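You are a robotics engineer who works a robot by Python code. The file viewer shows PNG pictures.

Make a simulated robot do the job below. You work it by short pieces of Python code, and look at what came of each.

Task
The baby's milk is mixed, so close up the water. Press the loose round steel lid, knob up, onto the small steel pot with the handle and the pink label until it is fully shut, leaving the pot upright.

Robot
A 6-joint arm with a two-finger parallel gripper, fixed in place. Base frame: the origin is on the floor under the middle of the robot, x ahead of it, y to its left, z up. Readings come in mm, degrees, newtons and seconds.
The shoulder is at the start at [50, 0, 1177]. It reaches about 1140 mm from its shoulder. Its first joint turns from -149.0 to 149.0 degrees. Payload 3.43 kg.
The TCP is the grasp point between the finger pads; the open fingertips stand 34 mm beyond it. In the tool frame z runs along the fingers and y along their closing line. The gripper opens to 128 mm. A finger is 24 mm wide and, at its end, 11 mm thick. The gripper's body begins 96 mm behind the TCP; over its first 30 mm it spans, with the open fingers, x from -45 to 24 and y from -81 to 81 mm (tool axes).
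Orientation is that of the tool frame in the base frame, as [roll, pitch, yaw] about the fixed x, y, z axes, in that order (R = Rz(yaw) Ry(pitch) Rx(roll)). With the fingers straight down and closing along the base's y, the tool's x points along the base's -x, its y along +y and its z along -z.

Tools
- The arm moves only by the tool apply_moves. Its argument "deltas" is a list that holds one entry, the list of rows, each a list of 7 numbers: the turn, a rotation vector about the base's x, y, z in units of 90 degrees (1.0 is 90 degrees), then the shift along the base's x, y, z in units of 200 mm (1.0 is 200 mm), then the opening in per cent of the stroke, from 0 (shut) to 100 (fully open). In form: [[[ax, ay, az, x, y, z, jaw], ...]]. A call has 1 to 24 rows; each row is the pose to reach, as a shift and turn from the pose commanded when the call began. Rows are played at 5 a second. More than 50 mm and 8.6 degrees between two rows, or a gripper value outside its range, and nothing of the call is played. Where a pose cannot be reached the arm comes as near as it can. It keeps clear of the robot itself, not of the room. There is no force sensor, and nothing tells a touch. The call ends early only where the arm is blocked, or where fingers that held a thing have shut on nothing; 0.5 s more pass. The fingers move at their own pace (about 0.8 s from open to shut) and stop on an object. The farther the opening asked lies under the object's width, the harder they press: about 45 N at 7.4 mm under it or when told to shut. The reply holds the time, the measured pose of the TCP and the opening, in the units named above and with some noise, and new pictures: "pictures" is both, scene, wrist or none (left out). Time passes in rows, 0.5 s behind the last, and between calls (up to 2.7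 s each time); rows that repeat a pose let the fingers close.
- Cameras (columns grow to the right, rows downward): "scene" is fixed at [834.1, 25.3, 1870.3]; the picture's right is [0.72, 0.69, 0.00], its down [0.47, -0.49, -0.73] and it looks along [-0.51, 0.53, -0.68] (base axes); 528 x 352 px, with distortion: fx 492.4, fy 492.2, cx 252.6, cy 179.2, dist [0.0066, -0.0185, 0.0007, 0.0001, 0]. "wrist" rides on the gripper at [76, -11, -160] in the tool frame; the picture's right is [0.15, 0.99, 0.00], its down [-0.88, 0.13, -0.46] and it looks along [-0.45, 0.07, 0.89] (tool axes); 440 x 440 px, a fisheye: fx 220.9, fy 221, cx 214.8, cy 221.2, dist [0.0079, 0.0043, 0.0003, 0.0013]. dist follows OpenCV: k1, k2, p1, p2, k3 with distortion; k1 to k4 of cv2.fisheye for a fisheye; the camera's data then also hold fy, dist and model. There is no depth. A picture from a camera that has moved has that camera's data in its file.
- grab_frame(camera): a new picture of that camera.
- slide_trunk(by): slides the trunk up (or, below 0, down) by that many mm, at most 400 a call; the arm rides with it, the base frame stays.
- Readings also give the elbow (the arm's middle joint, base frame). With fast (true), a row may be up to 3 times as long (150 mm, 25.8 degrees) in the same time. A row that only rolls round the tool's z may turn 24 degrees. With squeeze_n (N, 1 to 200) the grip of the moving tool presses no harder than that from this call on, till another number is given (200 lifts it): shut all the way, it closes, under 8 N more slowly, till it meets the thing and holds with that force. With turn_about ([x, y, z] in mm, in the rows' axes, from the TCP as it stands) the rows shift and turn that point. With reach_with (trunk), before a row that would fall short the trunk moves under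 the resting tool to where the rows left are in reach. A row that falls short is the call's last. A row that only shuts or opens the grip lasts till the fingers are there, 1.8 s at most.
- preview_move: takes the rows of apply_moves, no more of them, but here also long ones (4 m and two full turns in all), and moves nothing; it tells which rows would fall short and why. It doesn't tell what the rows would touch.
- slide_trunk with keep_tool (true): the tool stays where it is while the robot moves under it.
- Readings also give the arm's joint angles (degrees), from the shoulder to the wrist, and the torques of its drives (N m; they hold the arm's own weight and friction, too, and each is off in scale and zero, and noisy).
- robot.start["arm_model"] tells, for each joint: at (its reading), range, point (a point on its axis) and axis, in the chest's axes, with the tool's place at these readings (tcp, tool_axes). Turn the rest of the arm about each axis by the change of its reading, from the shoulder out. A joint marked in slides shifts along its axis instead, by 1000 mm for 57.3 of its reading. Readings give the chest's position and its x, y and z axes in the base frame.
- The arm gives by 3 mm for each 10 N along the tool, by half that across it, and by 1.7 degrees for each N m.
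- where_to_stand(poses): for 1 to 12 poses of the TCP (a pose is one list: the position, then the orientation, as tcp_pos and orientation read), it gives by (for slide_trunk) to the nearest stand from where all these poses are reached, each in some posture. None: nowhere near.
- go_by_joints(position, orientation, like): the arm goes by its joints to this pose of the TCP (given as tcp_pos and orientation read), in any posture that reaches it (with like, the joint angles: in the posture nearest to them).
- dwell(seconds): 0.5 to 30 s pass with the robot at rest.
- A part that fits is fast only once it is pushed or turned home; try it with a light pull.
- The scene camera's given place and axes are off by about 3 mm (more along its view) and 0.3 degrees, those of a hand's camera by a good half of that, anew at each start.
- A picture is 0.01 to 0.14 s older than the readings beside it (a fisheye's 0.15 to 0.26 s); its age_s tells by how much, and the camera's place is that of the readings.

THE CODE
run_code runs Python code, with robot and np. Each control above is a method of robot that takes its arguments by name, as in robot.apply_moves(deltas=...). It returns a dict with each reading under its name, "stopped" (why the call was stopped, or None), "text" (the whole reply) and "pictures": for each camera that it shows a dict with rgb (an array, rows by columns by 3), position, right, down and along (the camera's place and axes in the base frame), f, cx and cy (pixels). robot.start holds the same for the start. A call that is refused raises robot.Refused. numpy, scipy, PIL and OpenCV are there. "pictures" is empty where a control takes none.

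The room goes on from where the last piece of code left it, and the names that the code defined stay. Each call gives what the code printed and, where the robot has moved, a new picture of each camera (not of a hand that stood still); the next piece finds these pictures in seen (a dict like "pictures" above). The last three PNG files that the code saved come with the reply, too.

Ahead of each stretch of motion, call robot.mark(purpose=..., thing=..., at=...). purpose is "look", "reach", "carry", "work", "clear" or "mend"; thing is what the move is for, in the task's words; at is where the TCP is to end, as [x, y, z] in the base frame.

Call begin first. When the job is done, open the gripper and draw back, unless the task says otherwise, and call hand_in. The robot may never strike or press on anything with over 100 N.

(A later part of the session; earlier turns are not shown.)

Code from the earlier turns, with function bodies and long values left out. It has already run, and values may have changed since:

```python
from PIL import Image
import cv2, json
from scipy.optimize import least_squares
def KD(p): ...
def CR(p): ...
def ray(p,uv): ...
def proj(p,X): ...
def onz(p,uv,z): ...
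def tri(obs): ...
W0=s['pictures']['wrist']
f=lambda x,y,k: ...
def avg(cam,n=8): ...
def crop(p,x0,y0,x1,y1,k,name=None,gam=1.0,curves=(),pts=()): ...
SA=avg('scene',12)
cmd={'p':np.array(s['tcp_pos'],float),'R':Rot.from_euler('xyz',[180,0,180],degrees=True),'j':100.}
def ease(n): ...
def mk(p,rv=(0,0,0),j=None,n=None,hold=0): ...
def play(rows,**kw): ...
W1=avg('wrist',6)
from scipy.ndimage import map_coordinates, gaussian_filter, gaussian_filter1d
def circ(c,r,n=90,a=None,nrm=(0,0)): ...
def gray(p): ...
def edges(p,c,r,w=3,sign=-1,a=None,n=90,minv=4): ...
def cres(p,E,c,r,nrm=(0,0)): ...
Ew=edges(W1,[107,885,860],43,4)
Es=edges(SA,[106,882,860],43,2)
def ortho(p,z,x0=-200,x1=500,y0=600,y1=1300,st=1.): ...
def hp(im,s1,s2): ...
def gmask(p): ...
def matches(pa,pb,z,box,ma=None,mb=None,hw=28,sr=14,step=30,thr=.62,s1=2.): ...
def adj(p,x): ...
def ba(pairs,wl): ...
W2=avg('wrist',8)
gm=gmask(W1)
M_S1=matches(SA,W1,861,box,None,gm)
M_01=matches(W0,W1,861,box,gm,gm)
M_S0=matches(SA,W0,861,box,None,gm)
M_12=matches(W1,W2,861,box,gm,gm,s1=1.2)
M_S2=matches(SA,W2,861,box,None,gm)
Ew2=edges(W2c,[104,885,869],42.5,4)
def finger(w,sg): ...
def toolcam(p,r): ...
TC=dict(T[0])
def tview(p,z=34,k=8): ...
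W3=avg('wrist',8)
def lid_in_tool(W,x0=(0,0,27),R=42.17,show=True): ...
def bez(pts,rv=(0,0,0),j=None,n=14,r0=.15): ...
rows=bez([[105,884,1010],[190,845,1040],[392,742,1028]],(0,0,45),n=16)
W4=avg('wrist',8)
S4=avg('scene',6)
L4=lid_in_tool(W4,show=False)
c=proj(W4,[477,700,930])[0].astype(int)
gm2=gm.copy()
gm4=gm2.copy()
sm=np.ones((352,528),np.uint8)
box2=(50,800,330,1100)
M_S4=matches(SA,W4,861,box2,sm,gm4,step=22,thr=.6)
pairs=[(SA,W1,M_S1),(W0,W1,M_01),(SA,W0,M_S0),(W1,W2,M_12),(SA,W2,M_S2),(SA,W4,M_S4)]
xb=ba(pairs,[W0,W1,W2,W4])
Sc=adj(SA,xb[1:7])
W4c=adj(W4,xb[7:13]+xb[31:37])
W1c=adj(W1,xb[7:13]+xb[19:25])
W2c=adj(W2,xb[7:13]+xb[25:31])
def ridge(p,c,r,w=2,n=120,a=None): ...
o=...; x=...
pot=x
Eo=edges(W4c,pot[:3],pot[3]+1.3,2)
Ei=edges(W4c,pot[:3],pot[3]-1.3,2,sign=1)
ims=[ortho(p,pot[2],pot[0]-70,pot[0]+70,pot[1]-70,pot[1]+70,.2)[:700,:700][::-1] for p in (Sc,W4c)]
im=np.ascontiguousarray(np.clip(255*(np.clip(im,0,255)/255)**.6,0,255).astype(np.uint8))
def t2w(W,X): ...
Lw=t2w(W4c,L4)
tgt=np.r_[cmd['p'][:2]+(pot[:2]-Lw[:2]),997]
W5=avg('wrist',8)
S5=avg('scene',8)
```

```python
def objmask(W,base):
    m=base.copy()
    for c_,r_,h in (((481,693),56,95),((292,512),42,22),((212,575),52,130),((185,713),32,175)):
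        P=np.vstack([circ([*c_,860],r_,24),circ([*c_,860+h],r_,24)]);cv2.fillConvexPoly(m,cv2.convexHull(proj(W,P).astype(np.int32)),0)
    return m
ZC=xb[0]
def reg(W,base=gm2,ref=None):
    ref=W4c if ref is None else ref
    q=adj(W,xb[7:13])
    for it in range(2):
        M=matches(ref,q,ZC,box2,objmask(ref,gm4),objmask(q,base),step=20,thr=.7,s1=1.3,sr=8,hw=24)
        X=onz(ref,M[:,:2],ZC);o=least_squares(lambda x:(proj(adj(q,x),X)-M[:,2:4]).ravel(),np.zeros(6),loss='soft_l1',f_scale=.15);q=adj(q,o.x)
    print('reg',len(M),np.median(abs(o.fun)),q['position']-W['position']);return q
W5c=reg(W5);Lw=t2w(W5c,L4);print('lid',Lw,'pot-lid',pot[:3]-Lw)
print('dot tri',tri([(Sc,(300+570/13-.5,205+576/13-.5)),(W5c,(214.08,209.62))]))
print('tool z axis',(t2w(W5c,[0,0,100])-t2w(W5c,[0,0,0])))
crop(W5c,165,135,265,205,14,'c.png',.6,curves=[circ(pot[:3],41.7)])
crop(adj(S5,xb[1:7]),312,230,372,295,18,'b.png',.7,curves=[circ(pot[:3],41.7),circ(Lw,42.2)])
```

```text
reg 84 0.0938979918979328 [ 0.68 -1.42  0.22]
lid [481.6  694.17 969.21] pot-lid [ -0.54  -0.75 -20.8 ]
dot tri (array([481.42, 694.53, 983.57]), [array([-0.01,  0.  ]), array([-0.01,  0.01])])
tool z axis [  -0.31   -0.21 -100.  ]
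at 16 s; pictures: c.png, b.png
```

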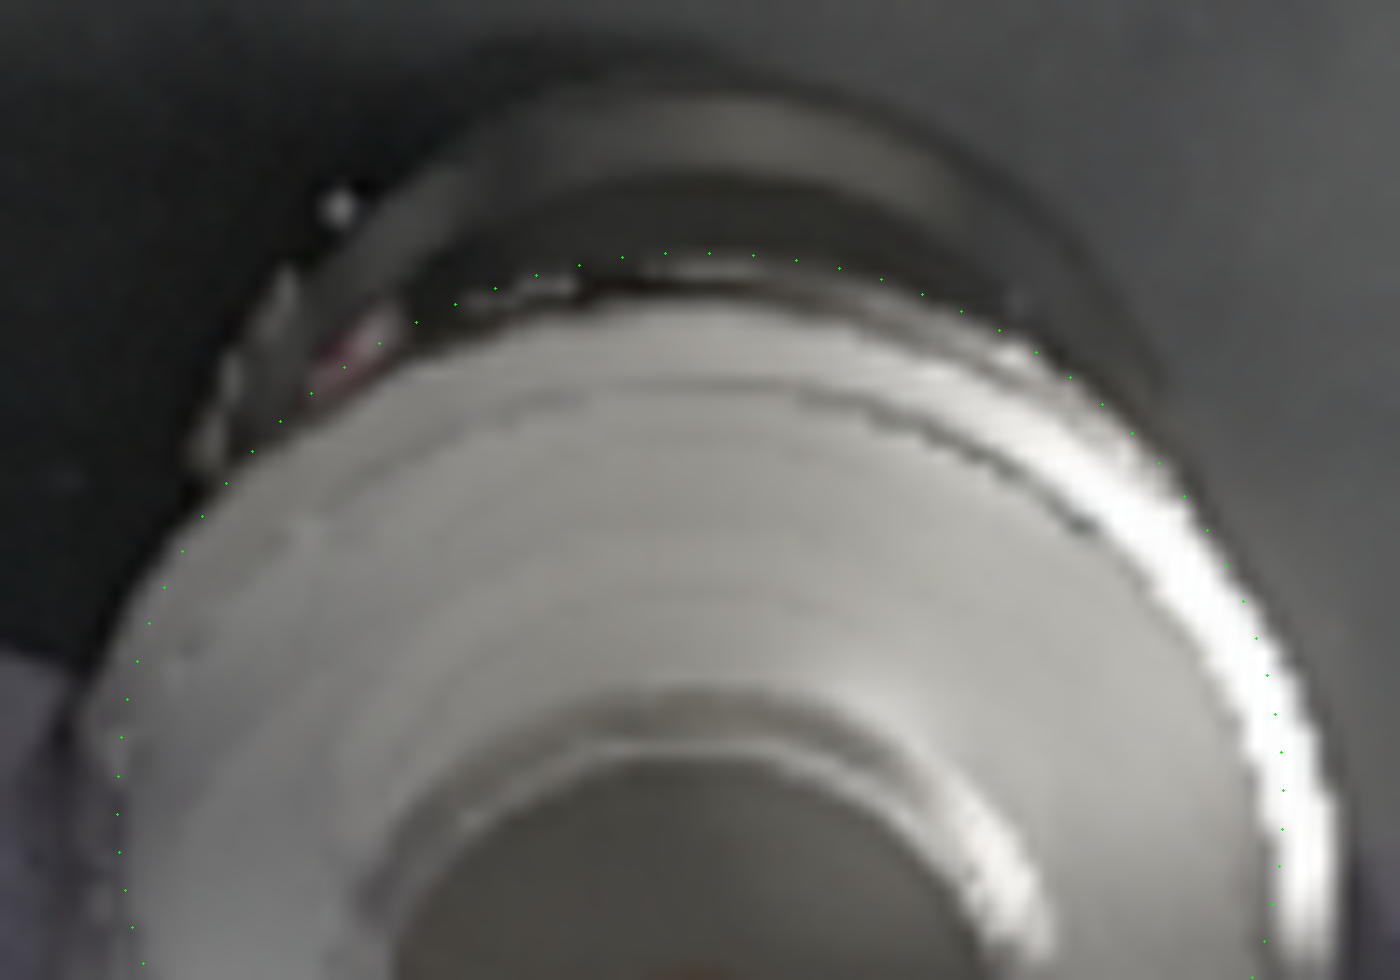

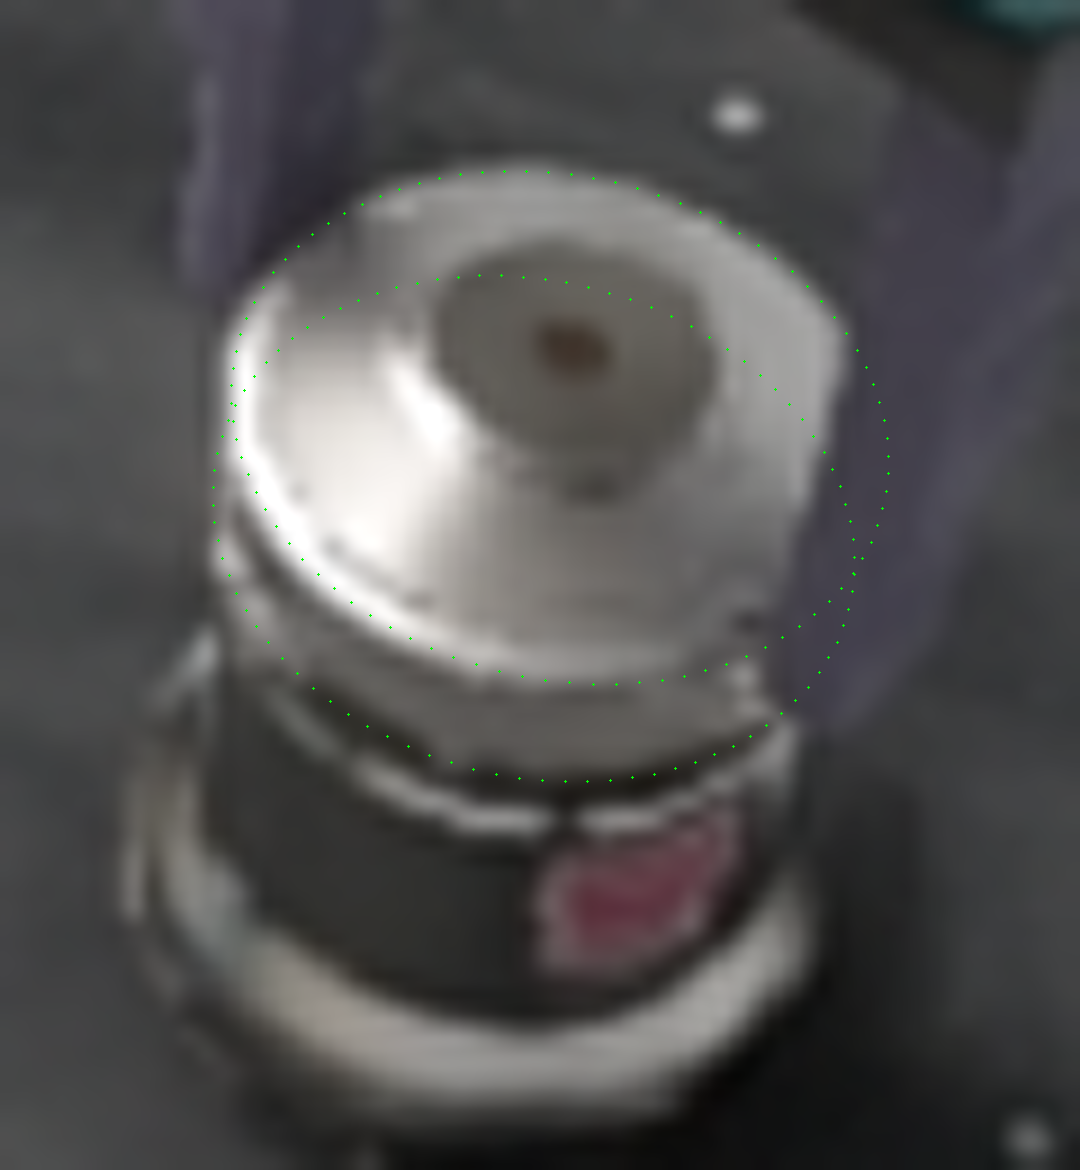

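```python
tgt=cmd['p']+[-.6,-.7,-21]
robot.mark(purpose='carry',thing='round steel lid',at=[float(v) for v in tgt])
r=play(mk(tgt,n=6))
def check():
    W=avg('wrist',8);S=avg('scene',8);L=lid_in_tool(W,show=False);Wc=reg(W);Lw=t2w(Wc,L)
    print('tcp',t2w(Wc,[0,0,0]),'lid',Lw,'lid-pot',Lw-pot[:3],'axis',(t2w(Wc,[0,0,100])-t2w(Wc,[0,0,0])))
    crop(Wc,135,125,295,255,9,'c.png',.6,pts=[(214.08,209.62)])
    crop(adj(S,xb[1:7]),308,236,372,300,18,'b.png',.6,curves=[circ(pot[:3],41.7)])
    return Wc,adj(S,xb[1:7])
W6,S6=check()
```

```text
time: 17.5
tcp_pos: [480.3, 695.1, 978.6]
orientation: [179.9, 0.1, -91.2]
gripper_width: 82.7
joint angles: [-58.2, 93.3, 0.0, 17.1, 0.1, -93.4, -30.6]
joint torques: [1.55, 26.24, 0.19, 1.77, 0.01, -0.02, -0.06]
elbow: [426.4, 610.5, 1216.1]
joints allow a turn about the tool's z of: [200.0, -140.0]
trunk travel left (down, up): [-652.0, 58.0]
chest position: [-0.6, -0.3, 1177.1]
chest axes: [[1.0, 0.0, 0.0003], [0.0, 1.0, 0.0002], [-0.0003, -0.0002, 1.0]]
stopped None cmd [478.8  693.78 976.  ]
lid in tool [ 0.43 -0.69 25.47] 0.26469713966374725 80
dot [215.6  206.95] [3.53 0.35 9.27] offset [  3.1    1.04 -16.2 ]
reg 86 0.0930030420193475 [ 1.47 -0.72 -0.45]
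tcp [480.79 693.93 977.83] lid [481.38 693.43 952.35] lid-pot [0.32 0.01 3.95] axis [  -0.34   -0.2  -100.  ]
at 18 s; pictures: scene, wrist, c.png, b.png
```

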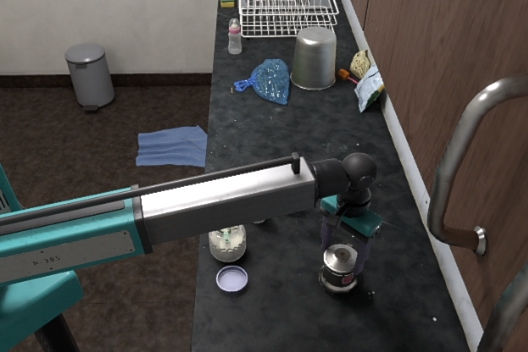

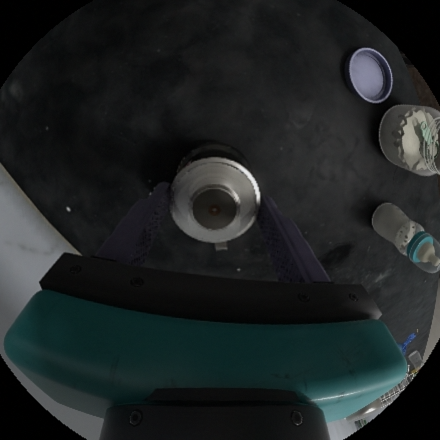

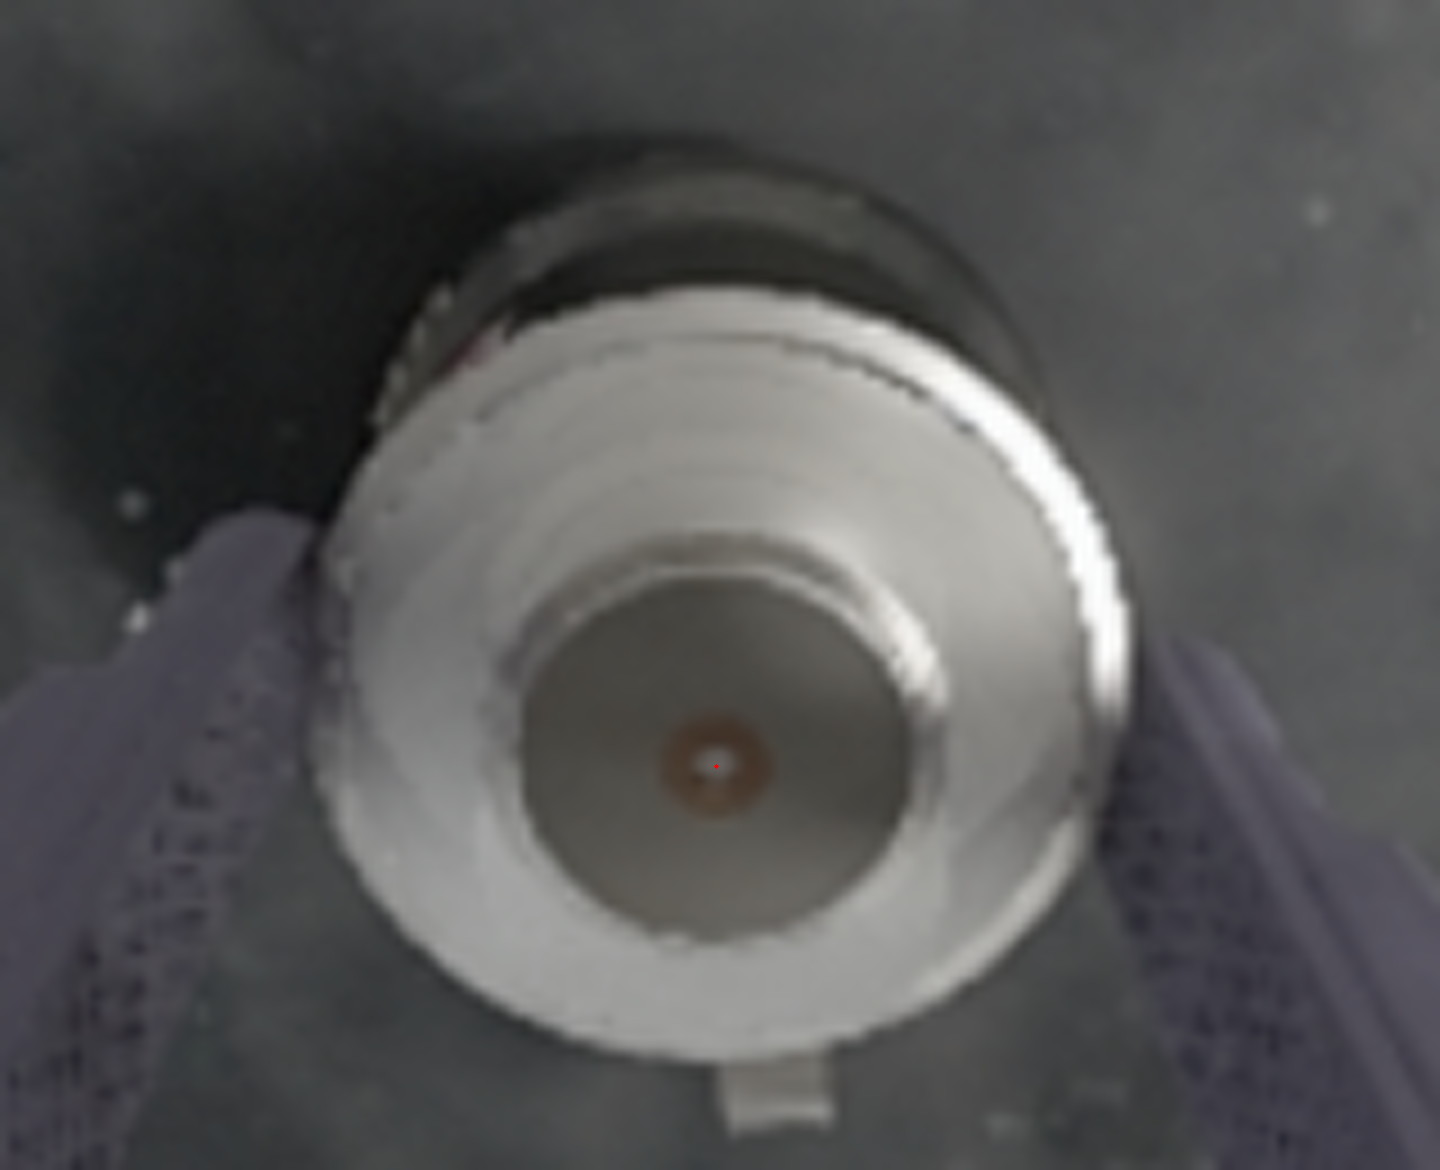

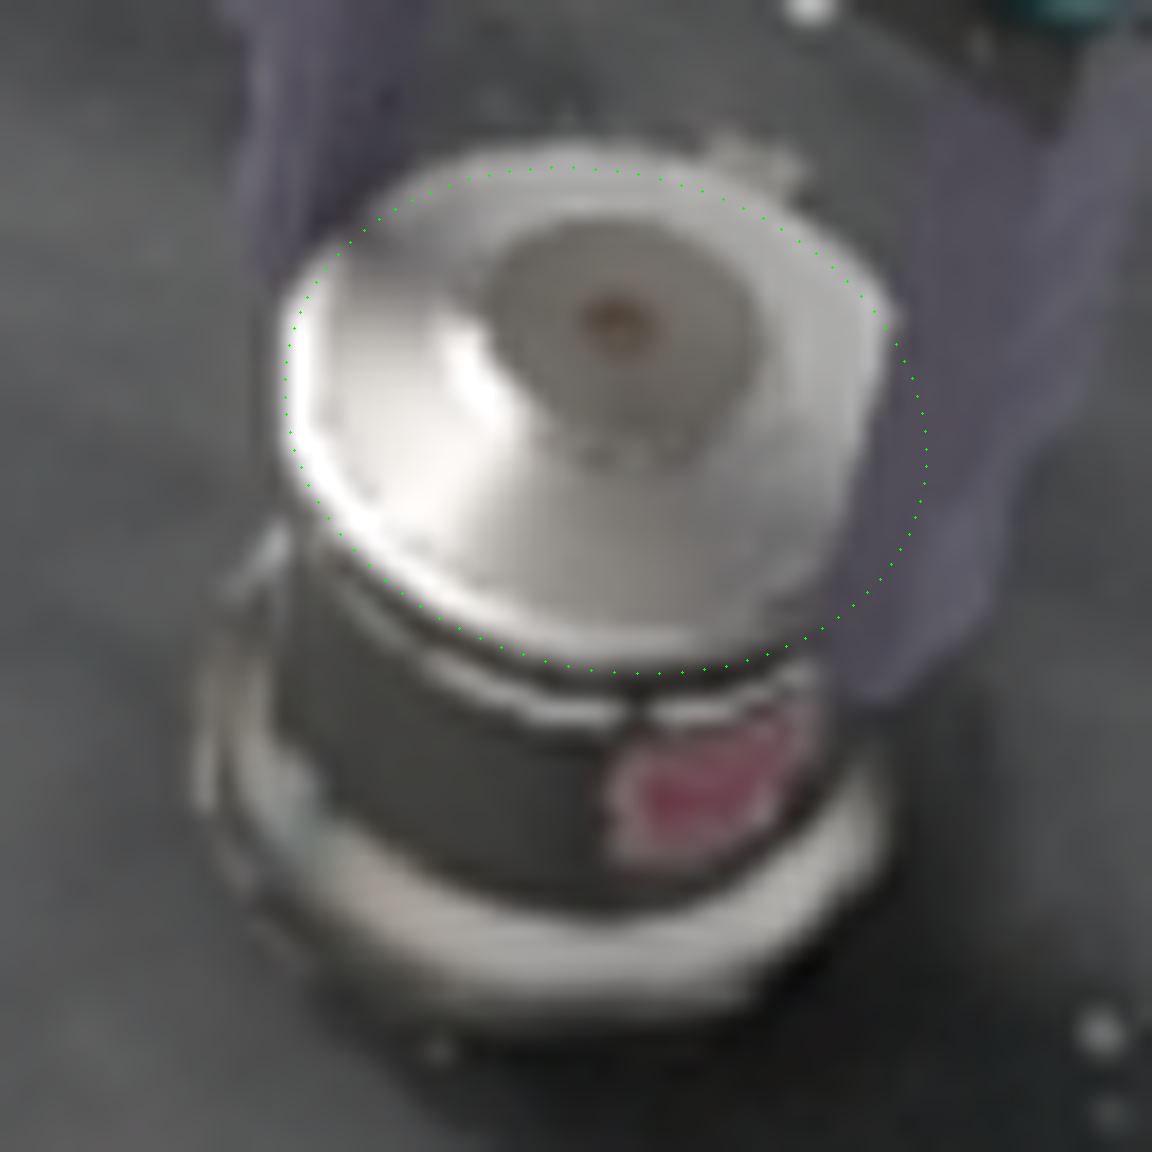

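```python
tgt=cmd['p']+[-.2,0,-9]
robot.mark(purpose='work',thing='round steel lid',at=[float(tgt[0]),float(tgt[1]),975])
r=play(mk(tgt,n=5))
W7,S7=check()
```

```text
time: 19.1
tcp_pos: [480.6, 694.4, 975.0]
orientation: [-179.9, 0.2, -91.3]
gripper_width: 83.0
joint angles: [-58.2, 93.0, 0.0, 17.1, 0.0, -92.8, -30.6]
joint torques: [1.77, 15.54, 0.36, 0.02, 0.22, -0.22, -0.13]
elbow: [427.1, 611.0, 1216.6]
joints allow a turn about the tool's z of: [200.0, -140.0]
trunk travel left (down, up): [-652.0, 58.0]
chest position: [-1.4, -1.9, 1176.1]
chest axes: [[1.0, 0.0, 0.0008], [0.0, 1.0, 0.0009], [-0.0008, -0.0009, 1.0]]
stopped None cmd [478.6  693.78 967.  ]
lid in tool [ 0.08 -0.63 23.  ] 0.27699525559500876 80
dot [214.87 208.45] [ 3.17 -0.21  6.8 ] offset [  3.08   0.43 -16.2 ]
reg 86 0.08058633364182555 [ 1.88 -1.44 -0.87]
tcp [480.74 693.79 974.04] lid [481.37 693.75 951.04] lid-pot [0.31 0.33 2.64] axis [   0.02    0.28 -100.  ]
at 19 s; pictures: scene, wrist, c.png, b.png
```

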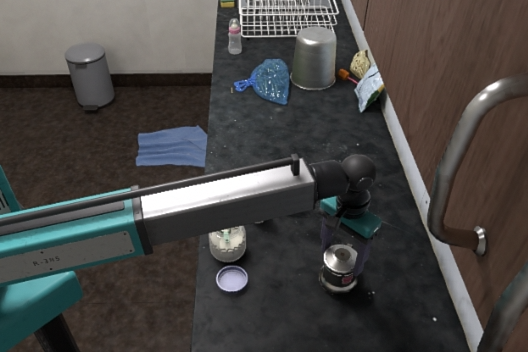

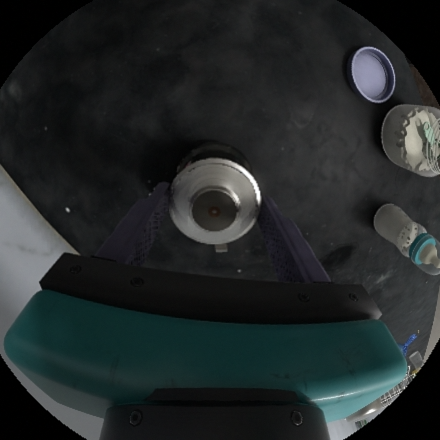

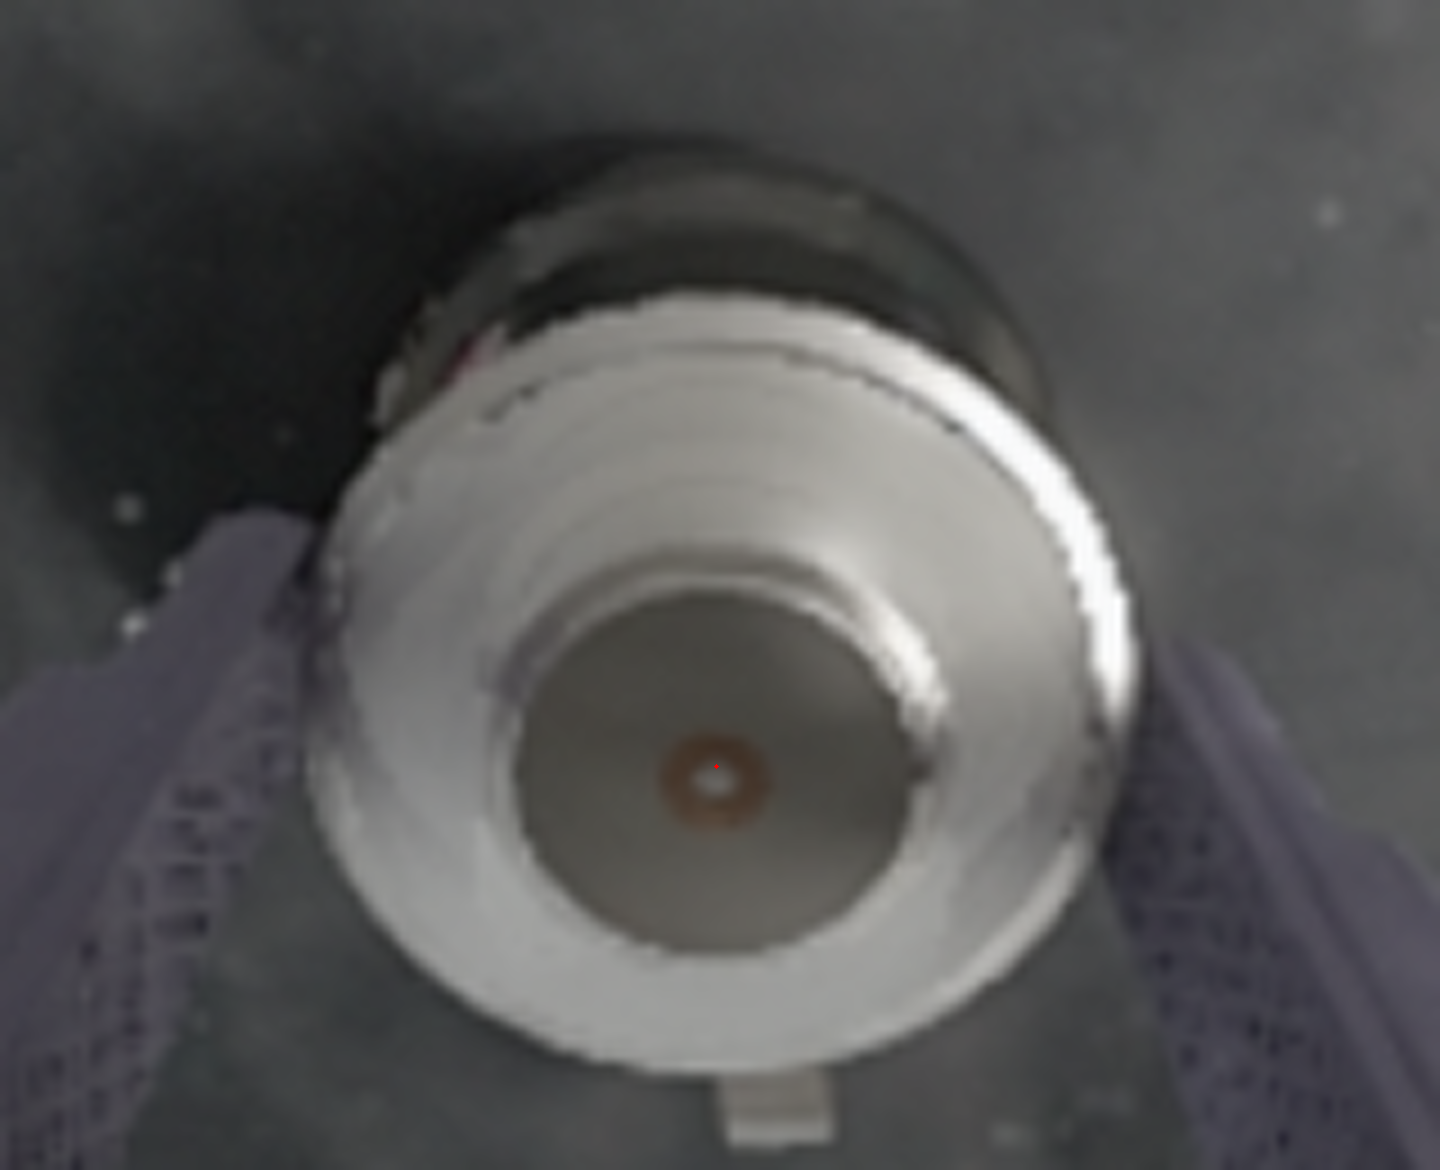

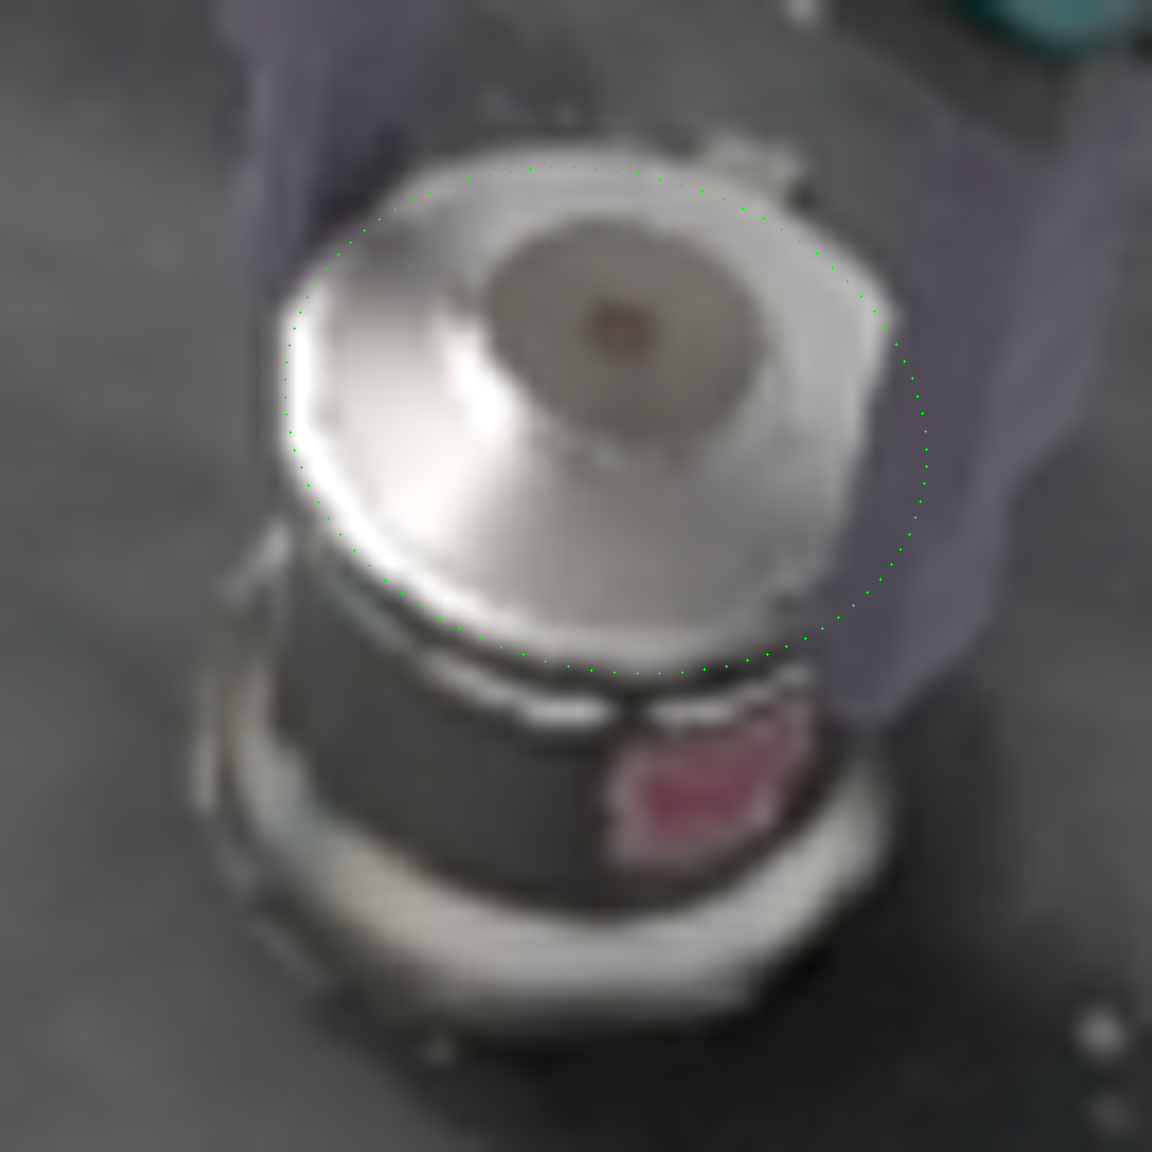

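```python
def R_(p,j): return [0.,0.,0.]+[float(v) for v in (np.array(p)-cmd['p'])/200]+[float(j)]
x,y=cmd['p'][:2]
robot.mark(purpose='reach',thing='knob of the lid',at=[479.2,693.4,1011])
rows=[R_([x,y,972],0),R_([x,y,976],0),R_([x,y,976],76),R_([x,y,984],76),R_([x+.3,y-.2,998],76),R_([479.2,693.4,1008],66),R_([479.2,693.4,1011],45),R_([479.2,693.4,1011],0)]
r=play(rows)
W8=avg('wrist',8);S8=adj(avg('scene',10),xb[1:7])
crop(W8,135,115,295,255,9,'c.png',.6)
crop(S8,308,236,372,300,18,'b.png',.6,curves=[circ(pot[:3],41.7)])
```

```text
time: 25.4
tcp_pos: [479.4, 693.3, 1011.4]
orientation: [179.8, -0.2, -91.3]
gripper_width: 0.1
joint angles: [-58.2, 95.6, 0.0, 17.2, 0.0, -95.8, -30.6]
joint torques: [1.94, 31.91, 0.3, 2.7, -0.01, -0.07, -0.1]
elbow: [428.1, 608.1, 1249.0]
joints allow a turn about the tool's z of: [200.0, -140.0]
trunk travel left (down, up): [-652.0, 58.0]
chest position: [-0.6, 0.5, 1178.5]
chest axes: [[1.0, 0.0, 0.0001], [0.0, 1.0, -0.0001], [-0.0001, 0.0001, 1.0]]
stopped None cmd [ 479.2  693.4 1011. ]
at 25 s; pictures: scene, wrist, c.png, b.png
```

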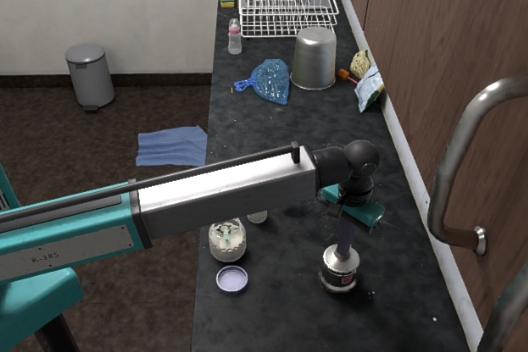

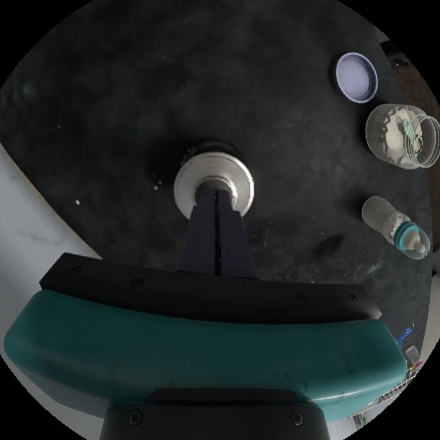

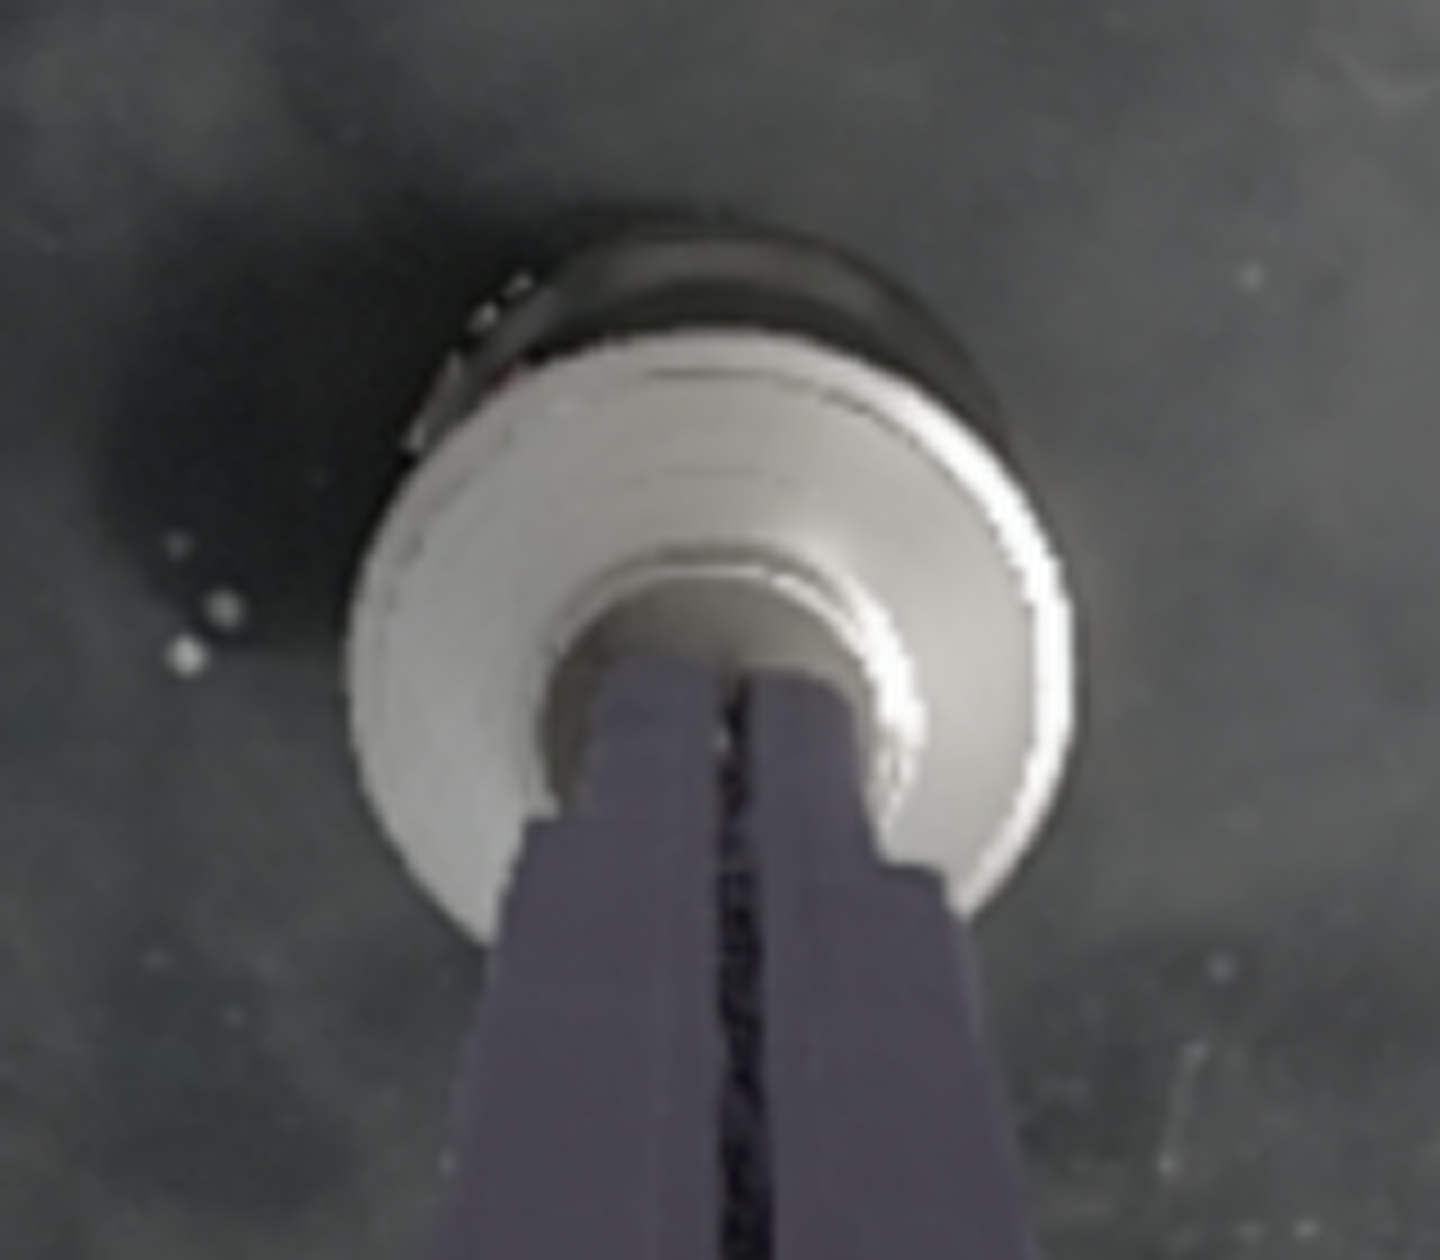

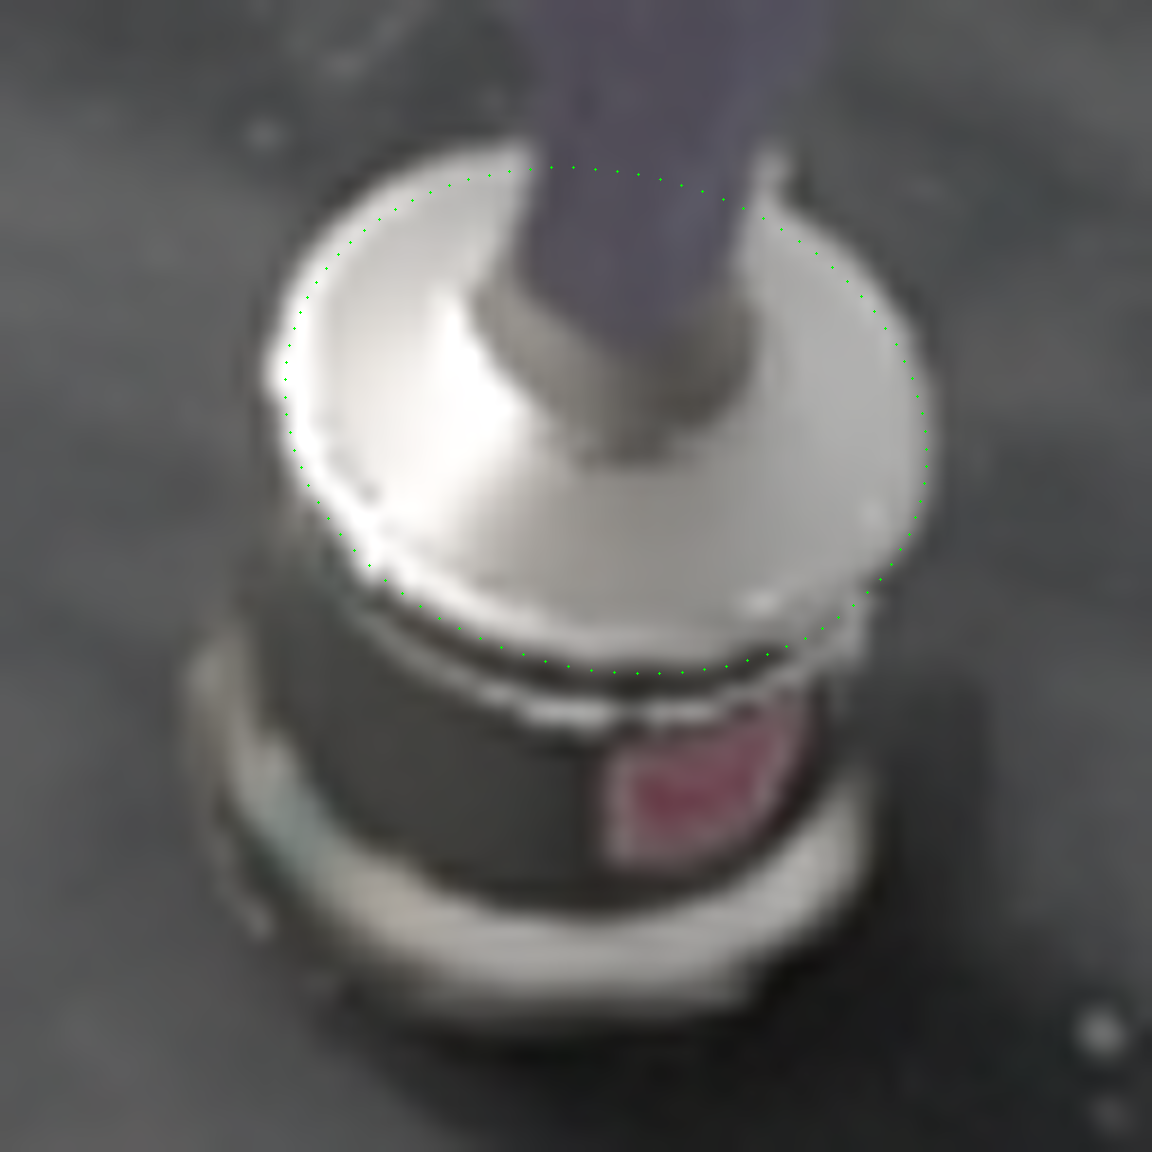

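```python
gm8=gm2.copy();cv2.rectangle(gm8,(170,180),(265,290),0,-1)
def seat(W,S,zt):
    q=dict(TC);q['rgb']=W['rgb'];a=np.radians(np.arange(-115,116,3));x=np.array([0,-.5,zt],float)
    for w in (4,2):
        E=edges(q,x,42.17,w,a=a);o=least_squares(lambda x:cres(q,E,x,42.17),x,loss='soft_l1',f_scale=.3);x=o.x
    Wc=reg(W,gm8);Lw=t2w(Wc,x);print('lid in tool',x,np.std(o.fun),'tcp',t2w(Wc,[0,0,0]),'lid-pot (wrist)',Lw-pot[:3])
    Es_=edges(S,Lw,42.5,1.5,a=np.radians(np.arange(-215,70,4)))
    o=least_squares(lambda x:np.r_[cres(Wc,E,x[:3],x[3]),cres(S,Es_,x[:3],x[4])/1.5],np.r_[Lw,42.2,42.5],loss='soft_l1',f_scale=.3);print('lid-pot (both)',o.x[:3]-pot[:3],o.x[3:])
    return Wc,Lw
W8c,Lw8=seat(W8,S8,59)
```

```text
reg 84 0.08918138575988621 [0.47 0.35 0.06]
lid in tool [-0.23 -1.22 56.94] 0.18226265678081702 tcp [ 479.62  693.33 1009.72] lid-pot (wrist) [-0.41 -0.17  4.37]
lid-pot (both) [-0.56  0.1   3.05] [42.33 42.7 ]
at 25 s; pictures: none, as the robot has not moved
```

```python
robot.mark(purpose='work',thing='round steel lid',at=[479.2,693.1,998])
r=play(mk([479.1,693.0,983],n=8,hold=1))
W9=avg('wrist',8);S9=adj(avg('scene',10),xb[1:7])
W9c,Lw9=seat(W9,S9,48)
crop(W9,135,115,295,255,9,'c.png',.6)
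crop(S9,308,236,372,300,18,'b.png',.6,curves=[circ(pot[:3],41.7)])
```

```text
time: 27.3
tcp_pos: [479.3, 694.0, 999.7]
orientation: [-179.9, 0.2, -91.2]
gripper_width: 0.1
joint angles: [-58.2, 94.7, 0.0, 17.2, 0.0, -94.6, -30.6]
joint torques: [2.43, -8.94, 0.36, -4.83, -0.24, -0.73, -0.09]
elbow: [429.1, 608.6, 1238.0]
joints allow a turn about the tool's z of: [200.0, -140.0]
trunk travel left (down, up): [-652.0, 58.0]
chest position: [-2.2, -1.3, 1177.0]
chest axes: [[1.0, 0.0, 0.0019], [0.0, 1.0, 0.0021], [-0.0019, -0.0021, 1.0]]
stopped None cmd [479.1 693.  983. ]
reg 83 0.07686000773821888 [1.1  0.11 0.41]
lid in tool [-0.14 -0.28 47.28] 0.18434438251266178 tcp [480.35 693.31 999.61] lid-pot (wrist) [-0.36  0.08  3.92]
lid-pot (both) [-0.5   0.17  2.87] [42.24 42.77]
at 28 s; pictures: scene, wrist, c.png, b.png
```

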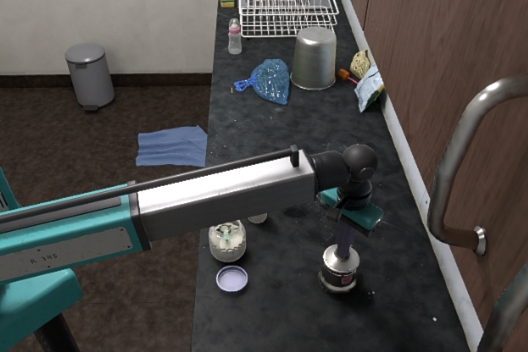

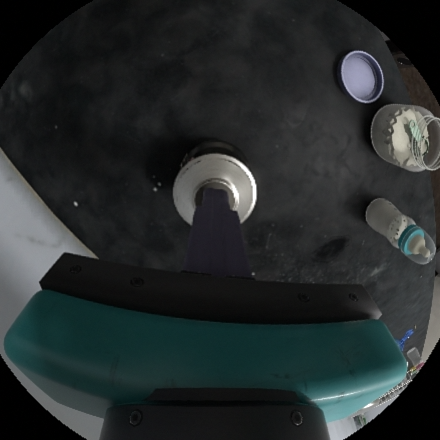

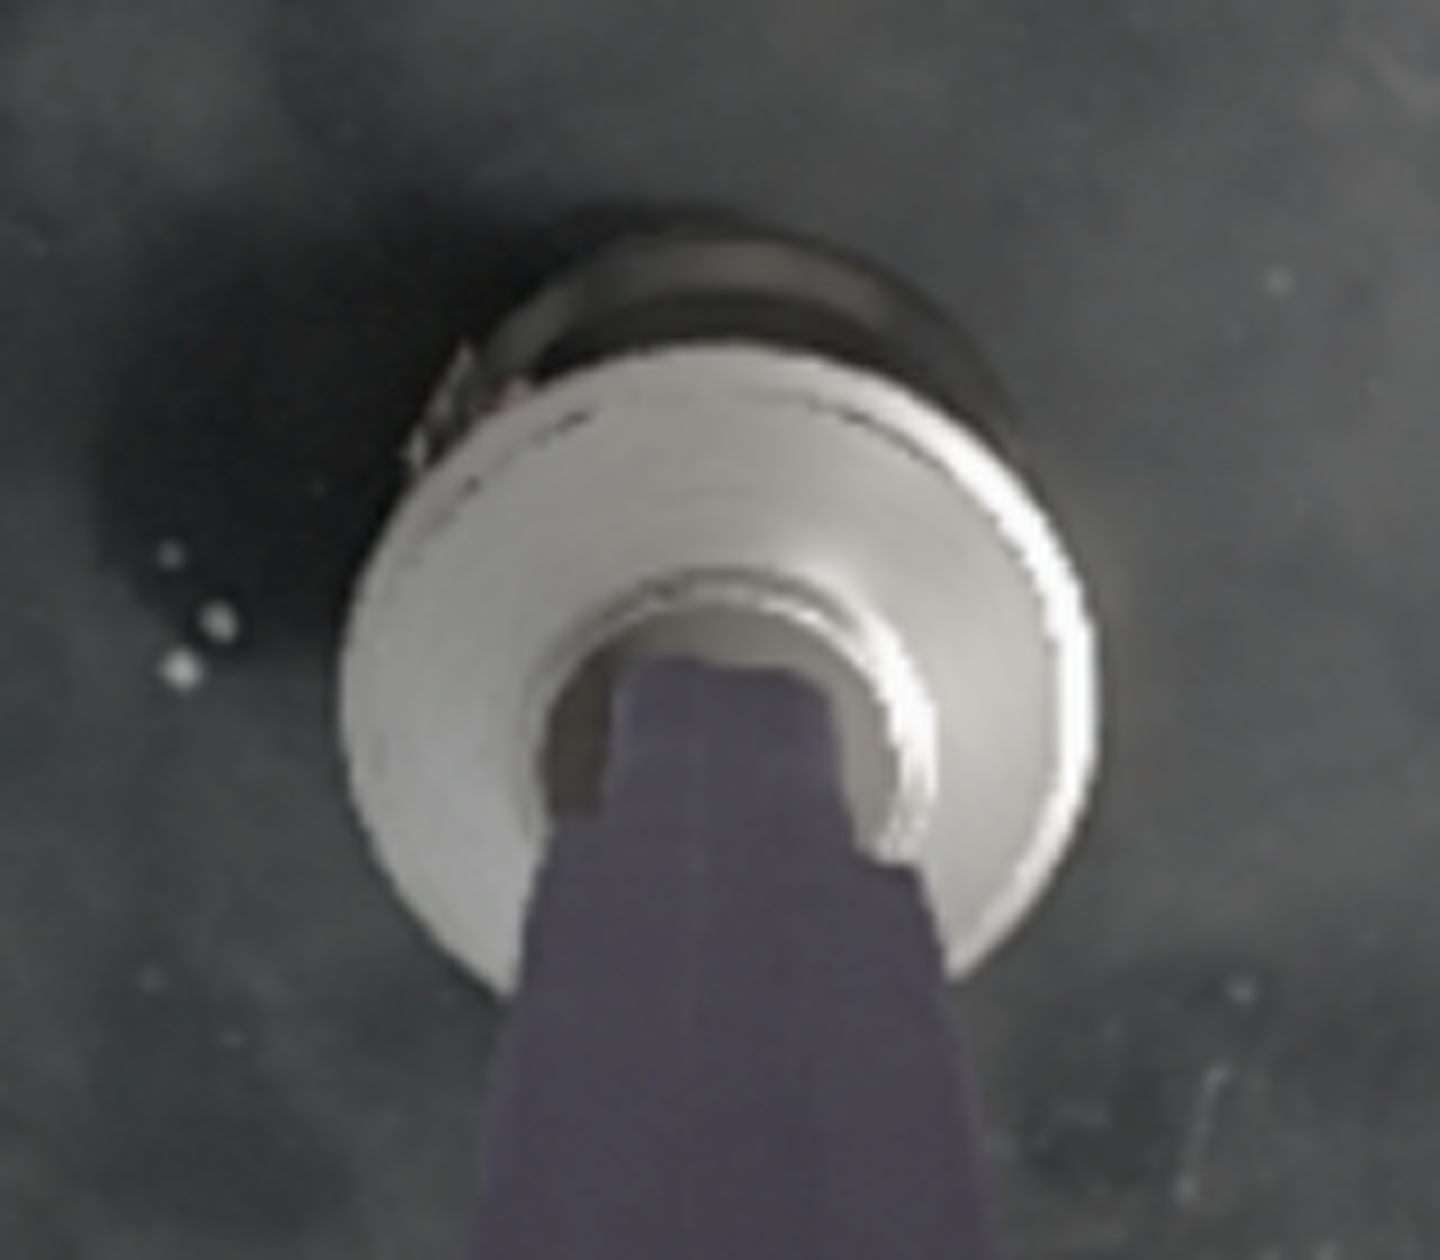

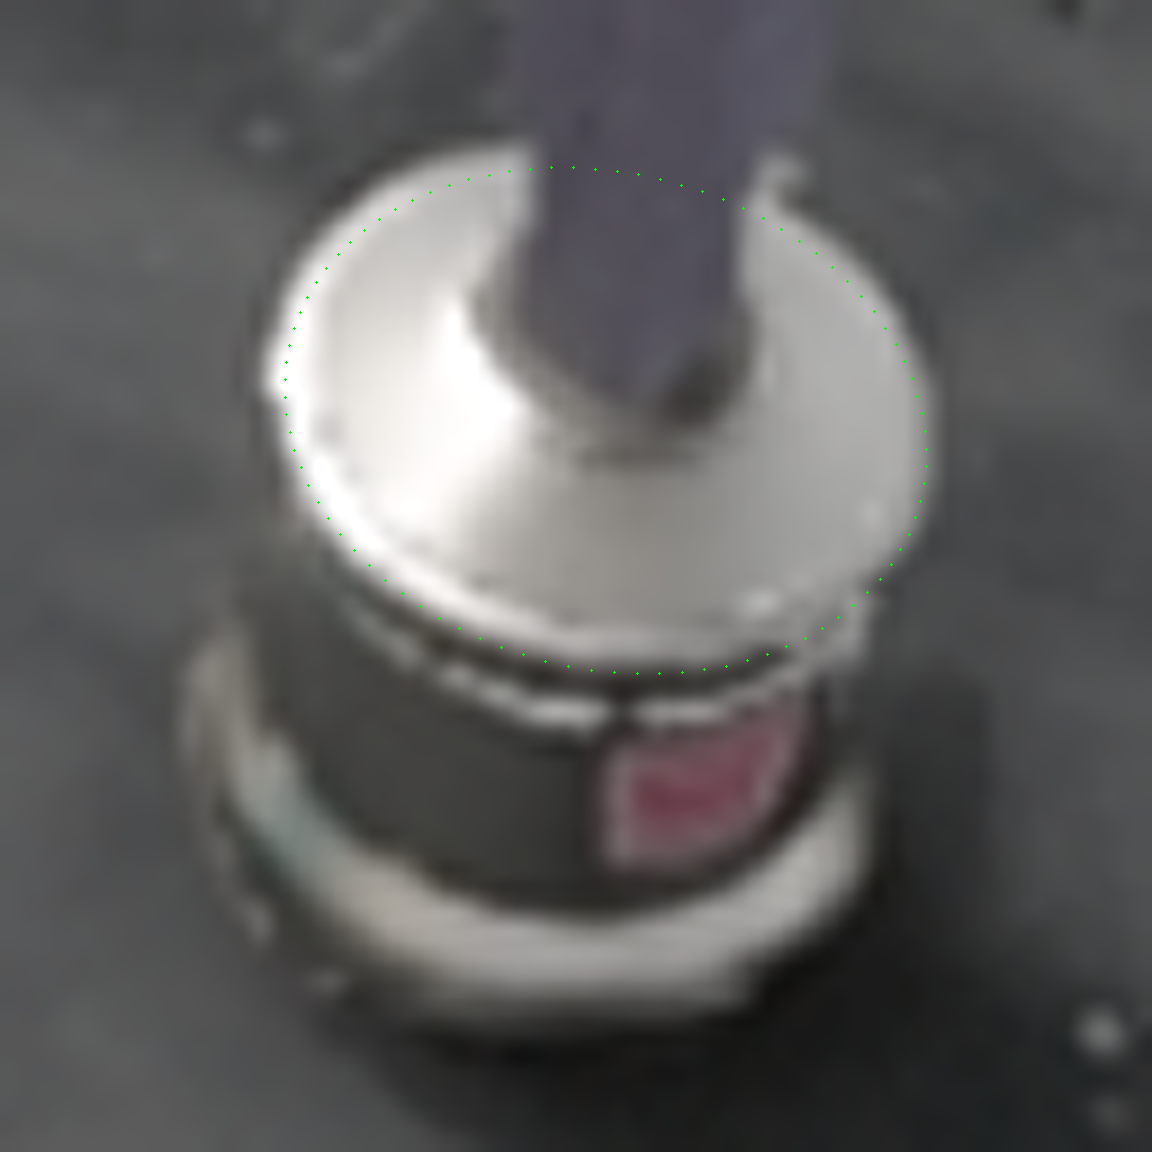

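```python
def redc(p,u0,h):
    im=np.asarray(p['rgb'],float);u=np.round(u0).astype(int);pa=im[u[1]-h:u[1]+h+1,u[0]-h:u[0]+h+1]
    w=(pa[...,0]-pa[...,1])/pa.mean(2);w=np.clip(w-np.median(np.r_[w[0],w[-1],w[:,0],w[:,-1]]),0,None);w=np.clip(w-.25*w.max(),0,.5*w.max())
    yy,xx=np.mgrid[-h:h+1,-h:h+1];return u+np.array([(w*xx).sum(),(w*yy).sum()])/w.sum()
for nm,S,W,us,uw in (('counter',Sc,W2c,(275.5,168),(213.2,198.8)),('hover',adj(S5,xb[1:7]),W5c,(343.3,248.8),(214,209.6)),('6',S6,W6,(342,253.5),(214,209.6)),('7',S7,W7,(342,253.8),(214,211))):
    a,b=redc(S,us,3),redc(W,uw,9);print(nm,a,b,tri([(S,a),(W,b)]))
print('ZC',ZC,'pot',pot)
a=np.radians(np.r_[np.arange(-160,-40,3),np.arange(135,160,3)])
for nm,S in (('6',S6),('7',S7),('8',S8),('9',S9)):
    E=edges(S,pot[:3]+[0,0,3],42.6,1.5,a=a);o=least_squares(lambda x:cres(S,E,[x[0],x[1],951.4],42.7),pot[:2],loss='soft_l1',f_scale=.5);print(nm,o.x-pot[:2])
ims=[crop(S,316,238,366,296,9,None,.7) for S in (Sc,S6,S7,S8,S9,S5)]
Image.fromarray(np.vstack([np.hstack(ims[:3]),np.hstack(ims[3:])])).save('a.png')
# knob-disc centre against rim centre (tilt)
for nm,W,zt in (('3',W3,25.6),('6',W6,25.5),('7',W7,23),('8',W8,57.5),('9',W9,48)):
    q=dict(TC);q['rgb']=W['rgb'];a=np.radians(np.arange(-66,67,3))
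    E=edges(q,[0,-.6,zt],42.17,2.5,a=a);c1=least_squares(lambda x:cres(q,E,[*x,zt],42.17),[0,0],loss='soft_l1',f_scale=.3).x
    E=edges(q,[.5,-.6,zt-16.2],18,2,sign=1,a=np.radians(np.arange(-75,76,4)));c2=least_squares(lambda x:cres(q,E,[*x,zt-16.2],18),[0,0],loss='soft_l1',f_scale=.3).x
    print(nm,c1,c2-c1)
```

```text
counter [275.52 168.04] [213.14 198.72] (array([105.75, 882.59, 884.09]), [array([-0.09,  0.04]), array([0.04, 0.31])])
hover [343.27 248.93] [214.18 209.46] (array([481.29, 694.59, 982.98]), [array([ 0.01, -0.  ]), array([ 0.02, -0.02])])
6 [341.98 253.57] [214.11 209.36] (array([481.13, 693.24, 967.13]), [array([ 0.06, -0.01]), array([ 0.11, -0.11])])
7 [342.01 253.93] [213.95 211.25] (array([481.07, 694.04, 965.06]), [array([ 0.1 , -0.03]), array([ 0.19, -0.2 ])])
ZC 860.309144071366 pot [481.06 693.42 948.41  40.44]
6 [0.02 0.03]
7 [ 0.51 -0.35]
8 [-0.76  0.02]
9 [-0.9  -0.28]
3 [ 0.34 -0.5 ] [ 1.31 -0.14]
6 [ 0.45 -0.7 ] [1.3  0.02]
7 [ 0.08 -0.65] [ 1.27 -0.16]
8 [-0.29 -1.25] [1.15 0.01]
9 [-0.19 -0.19] [ 1.02 -0.11]
at 28 s; pictures: a.png
```

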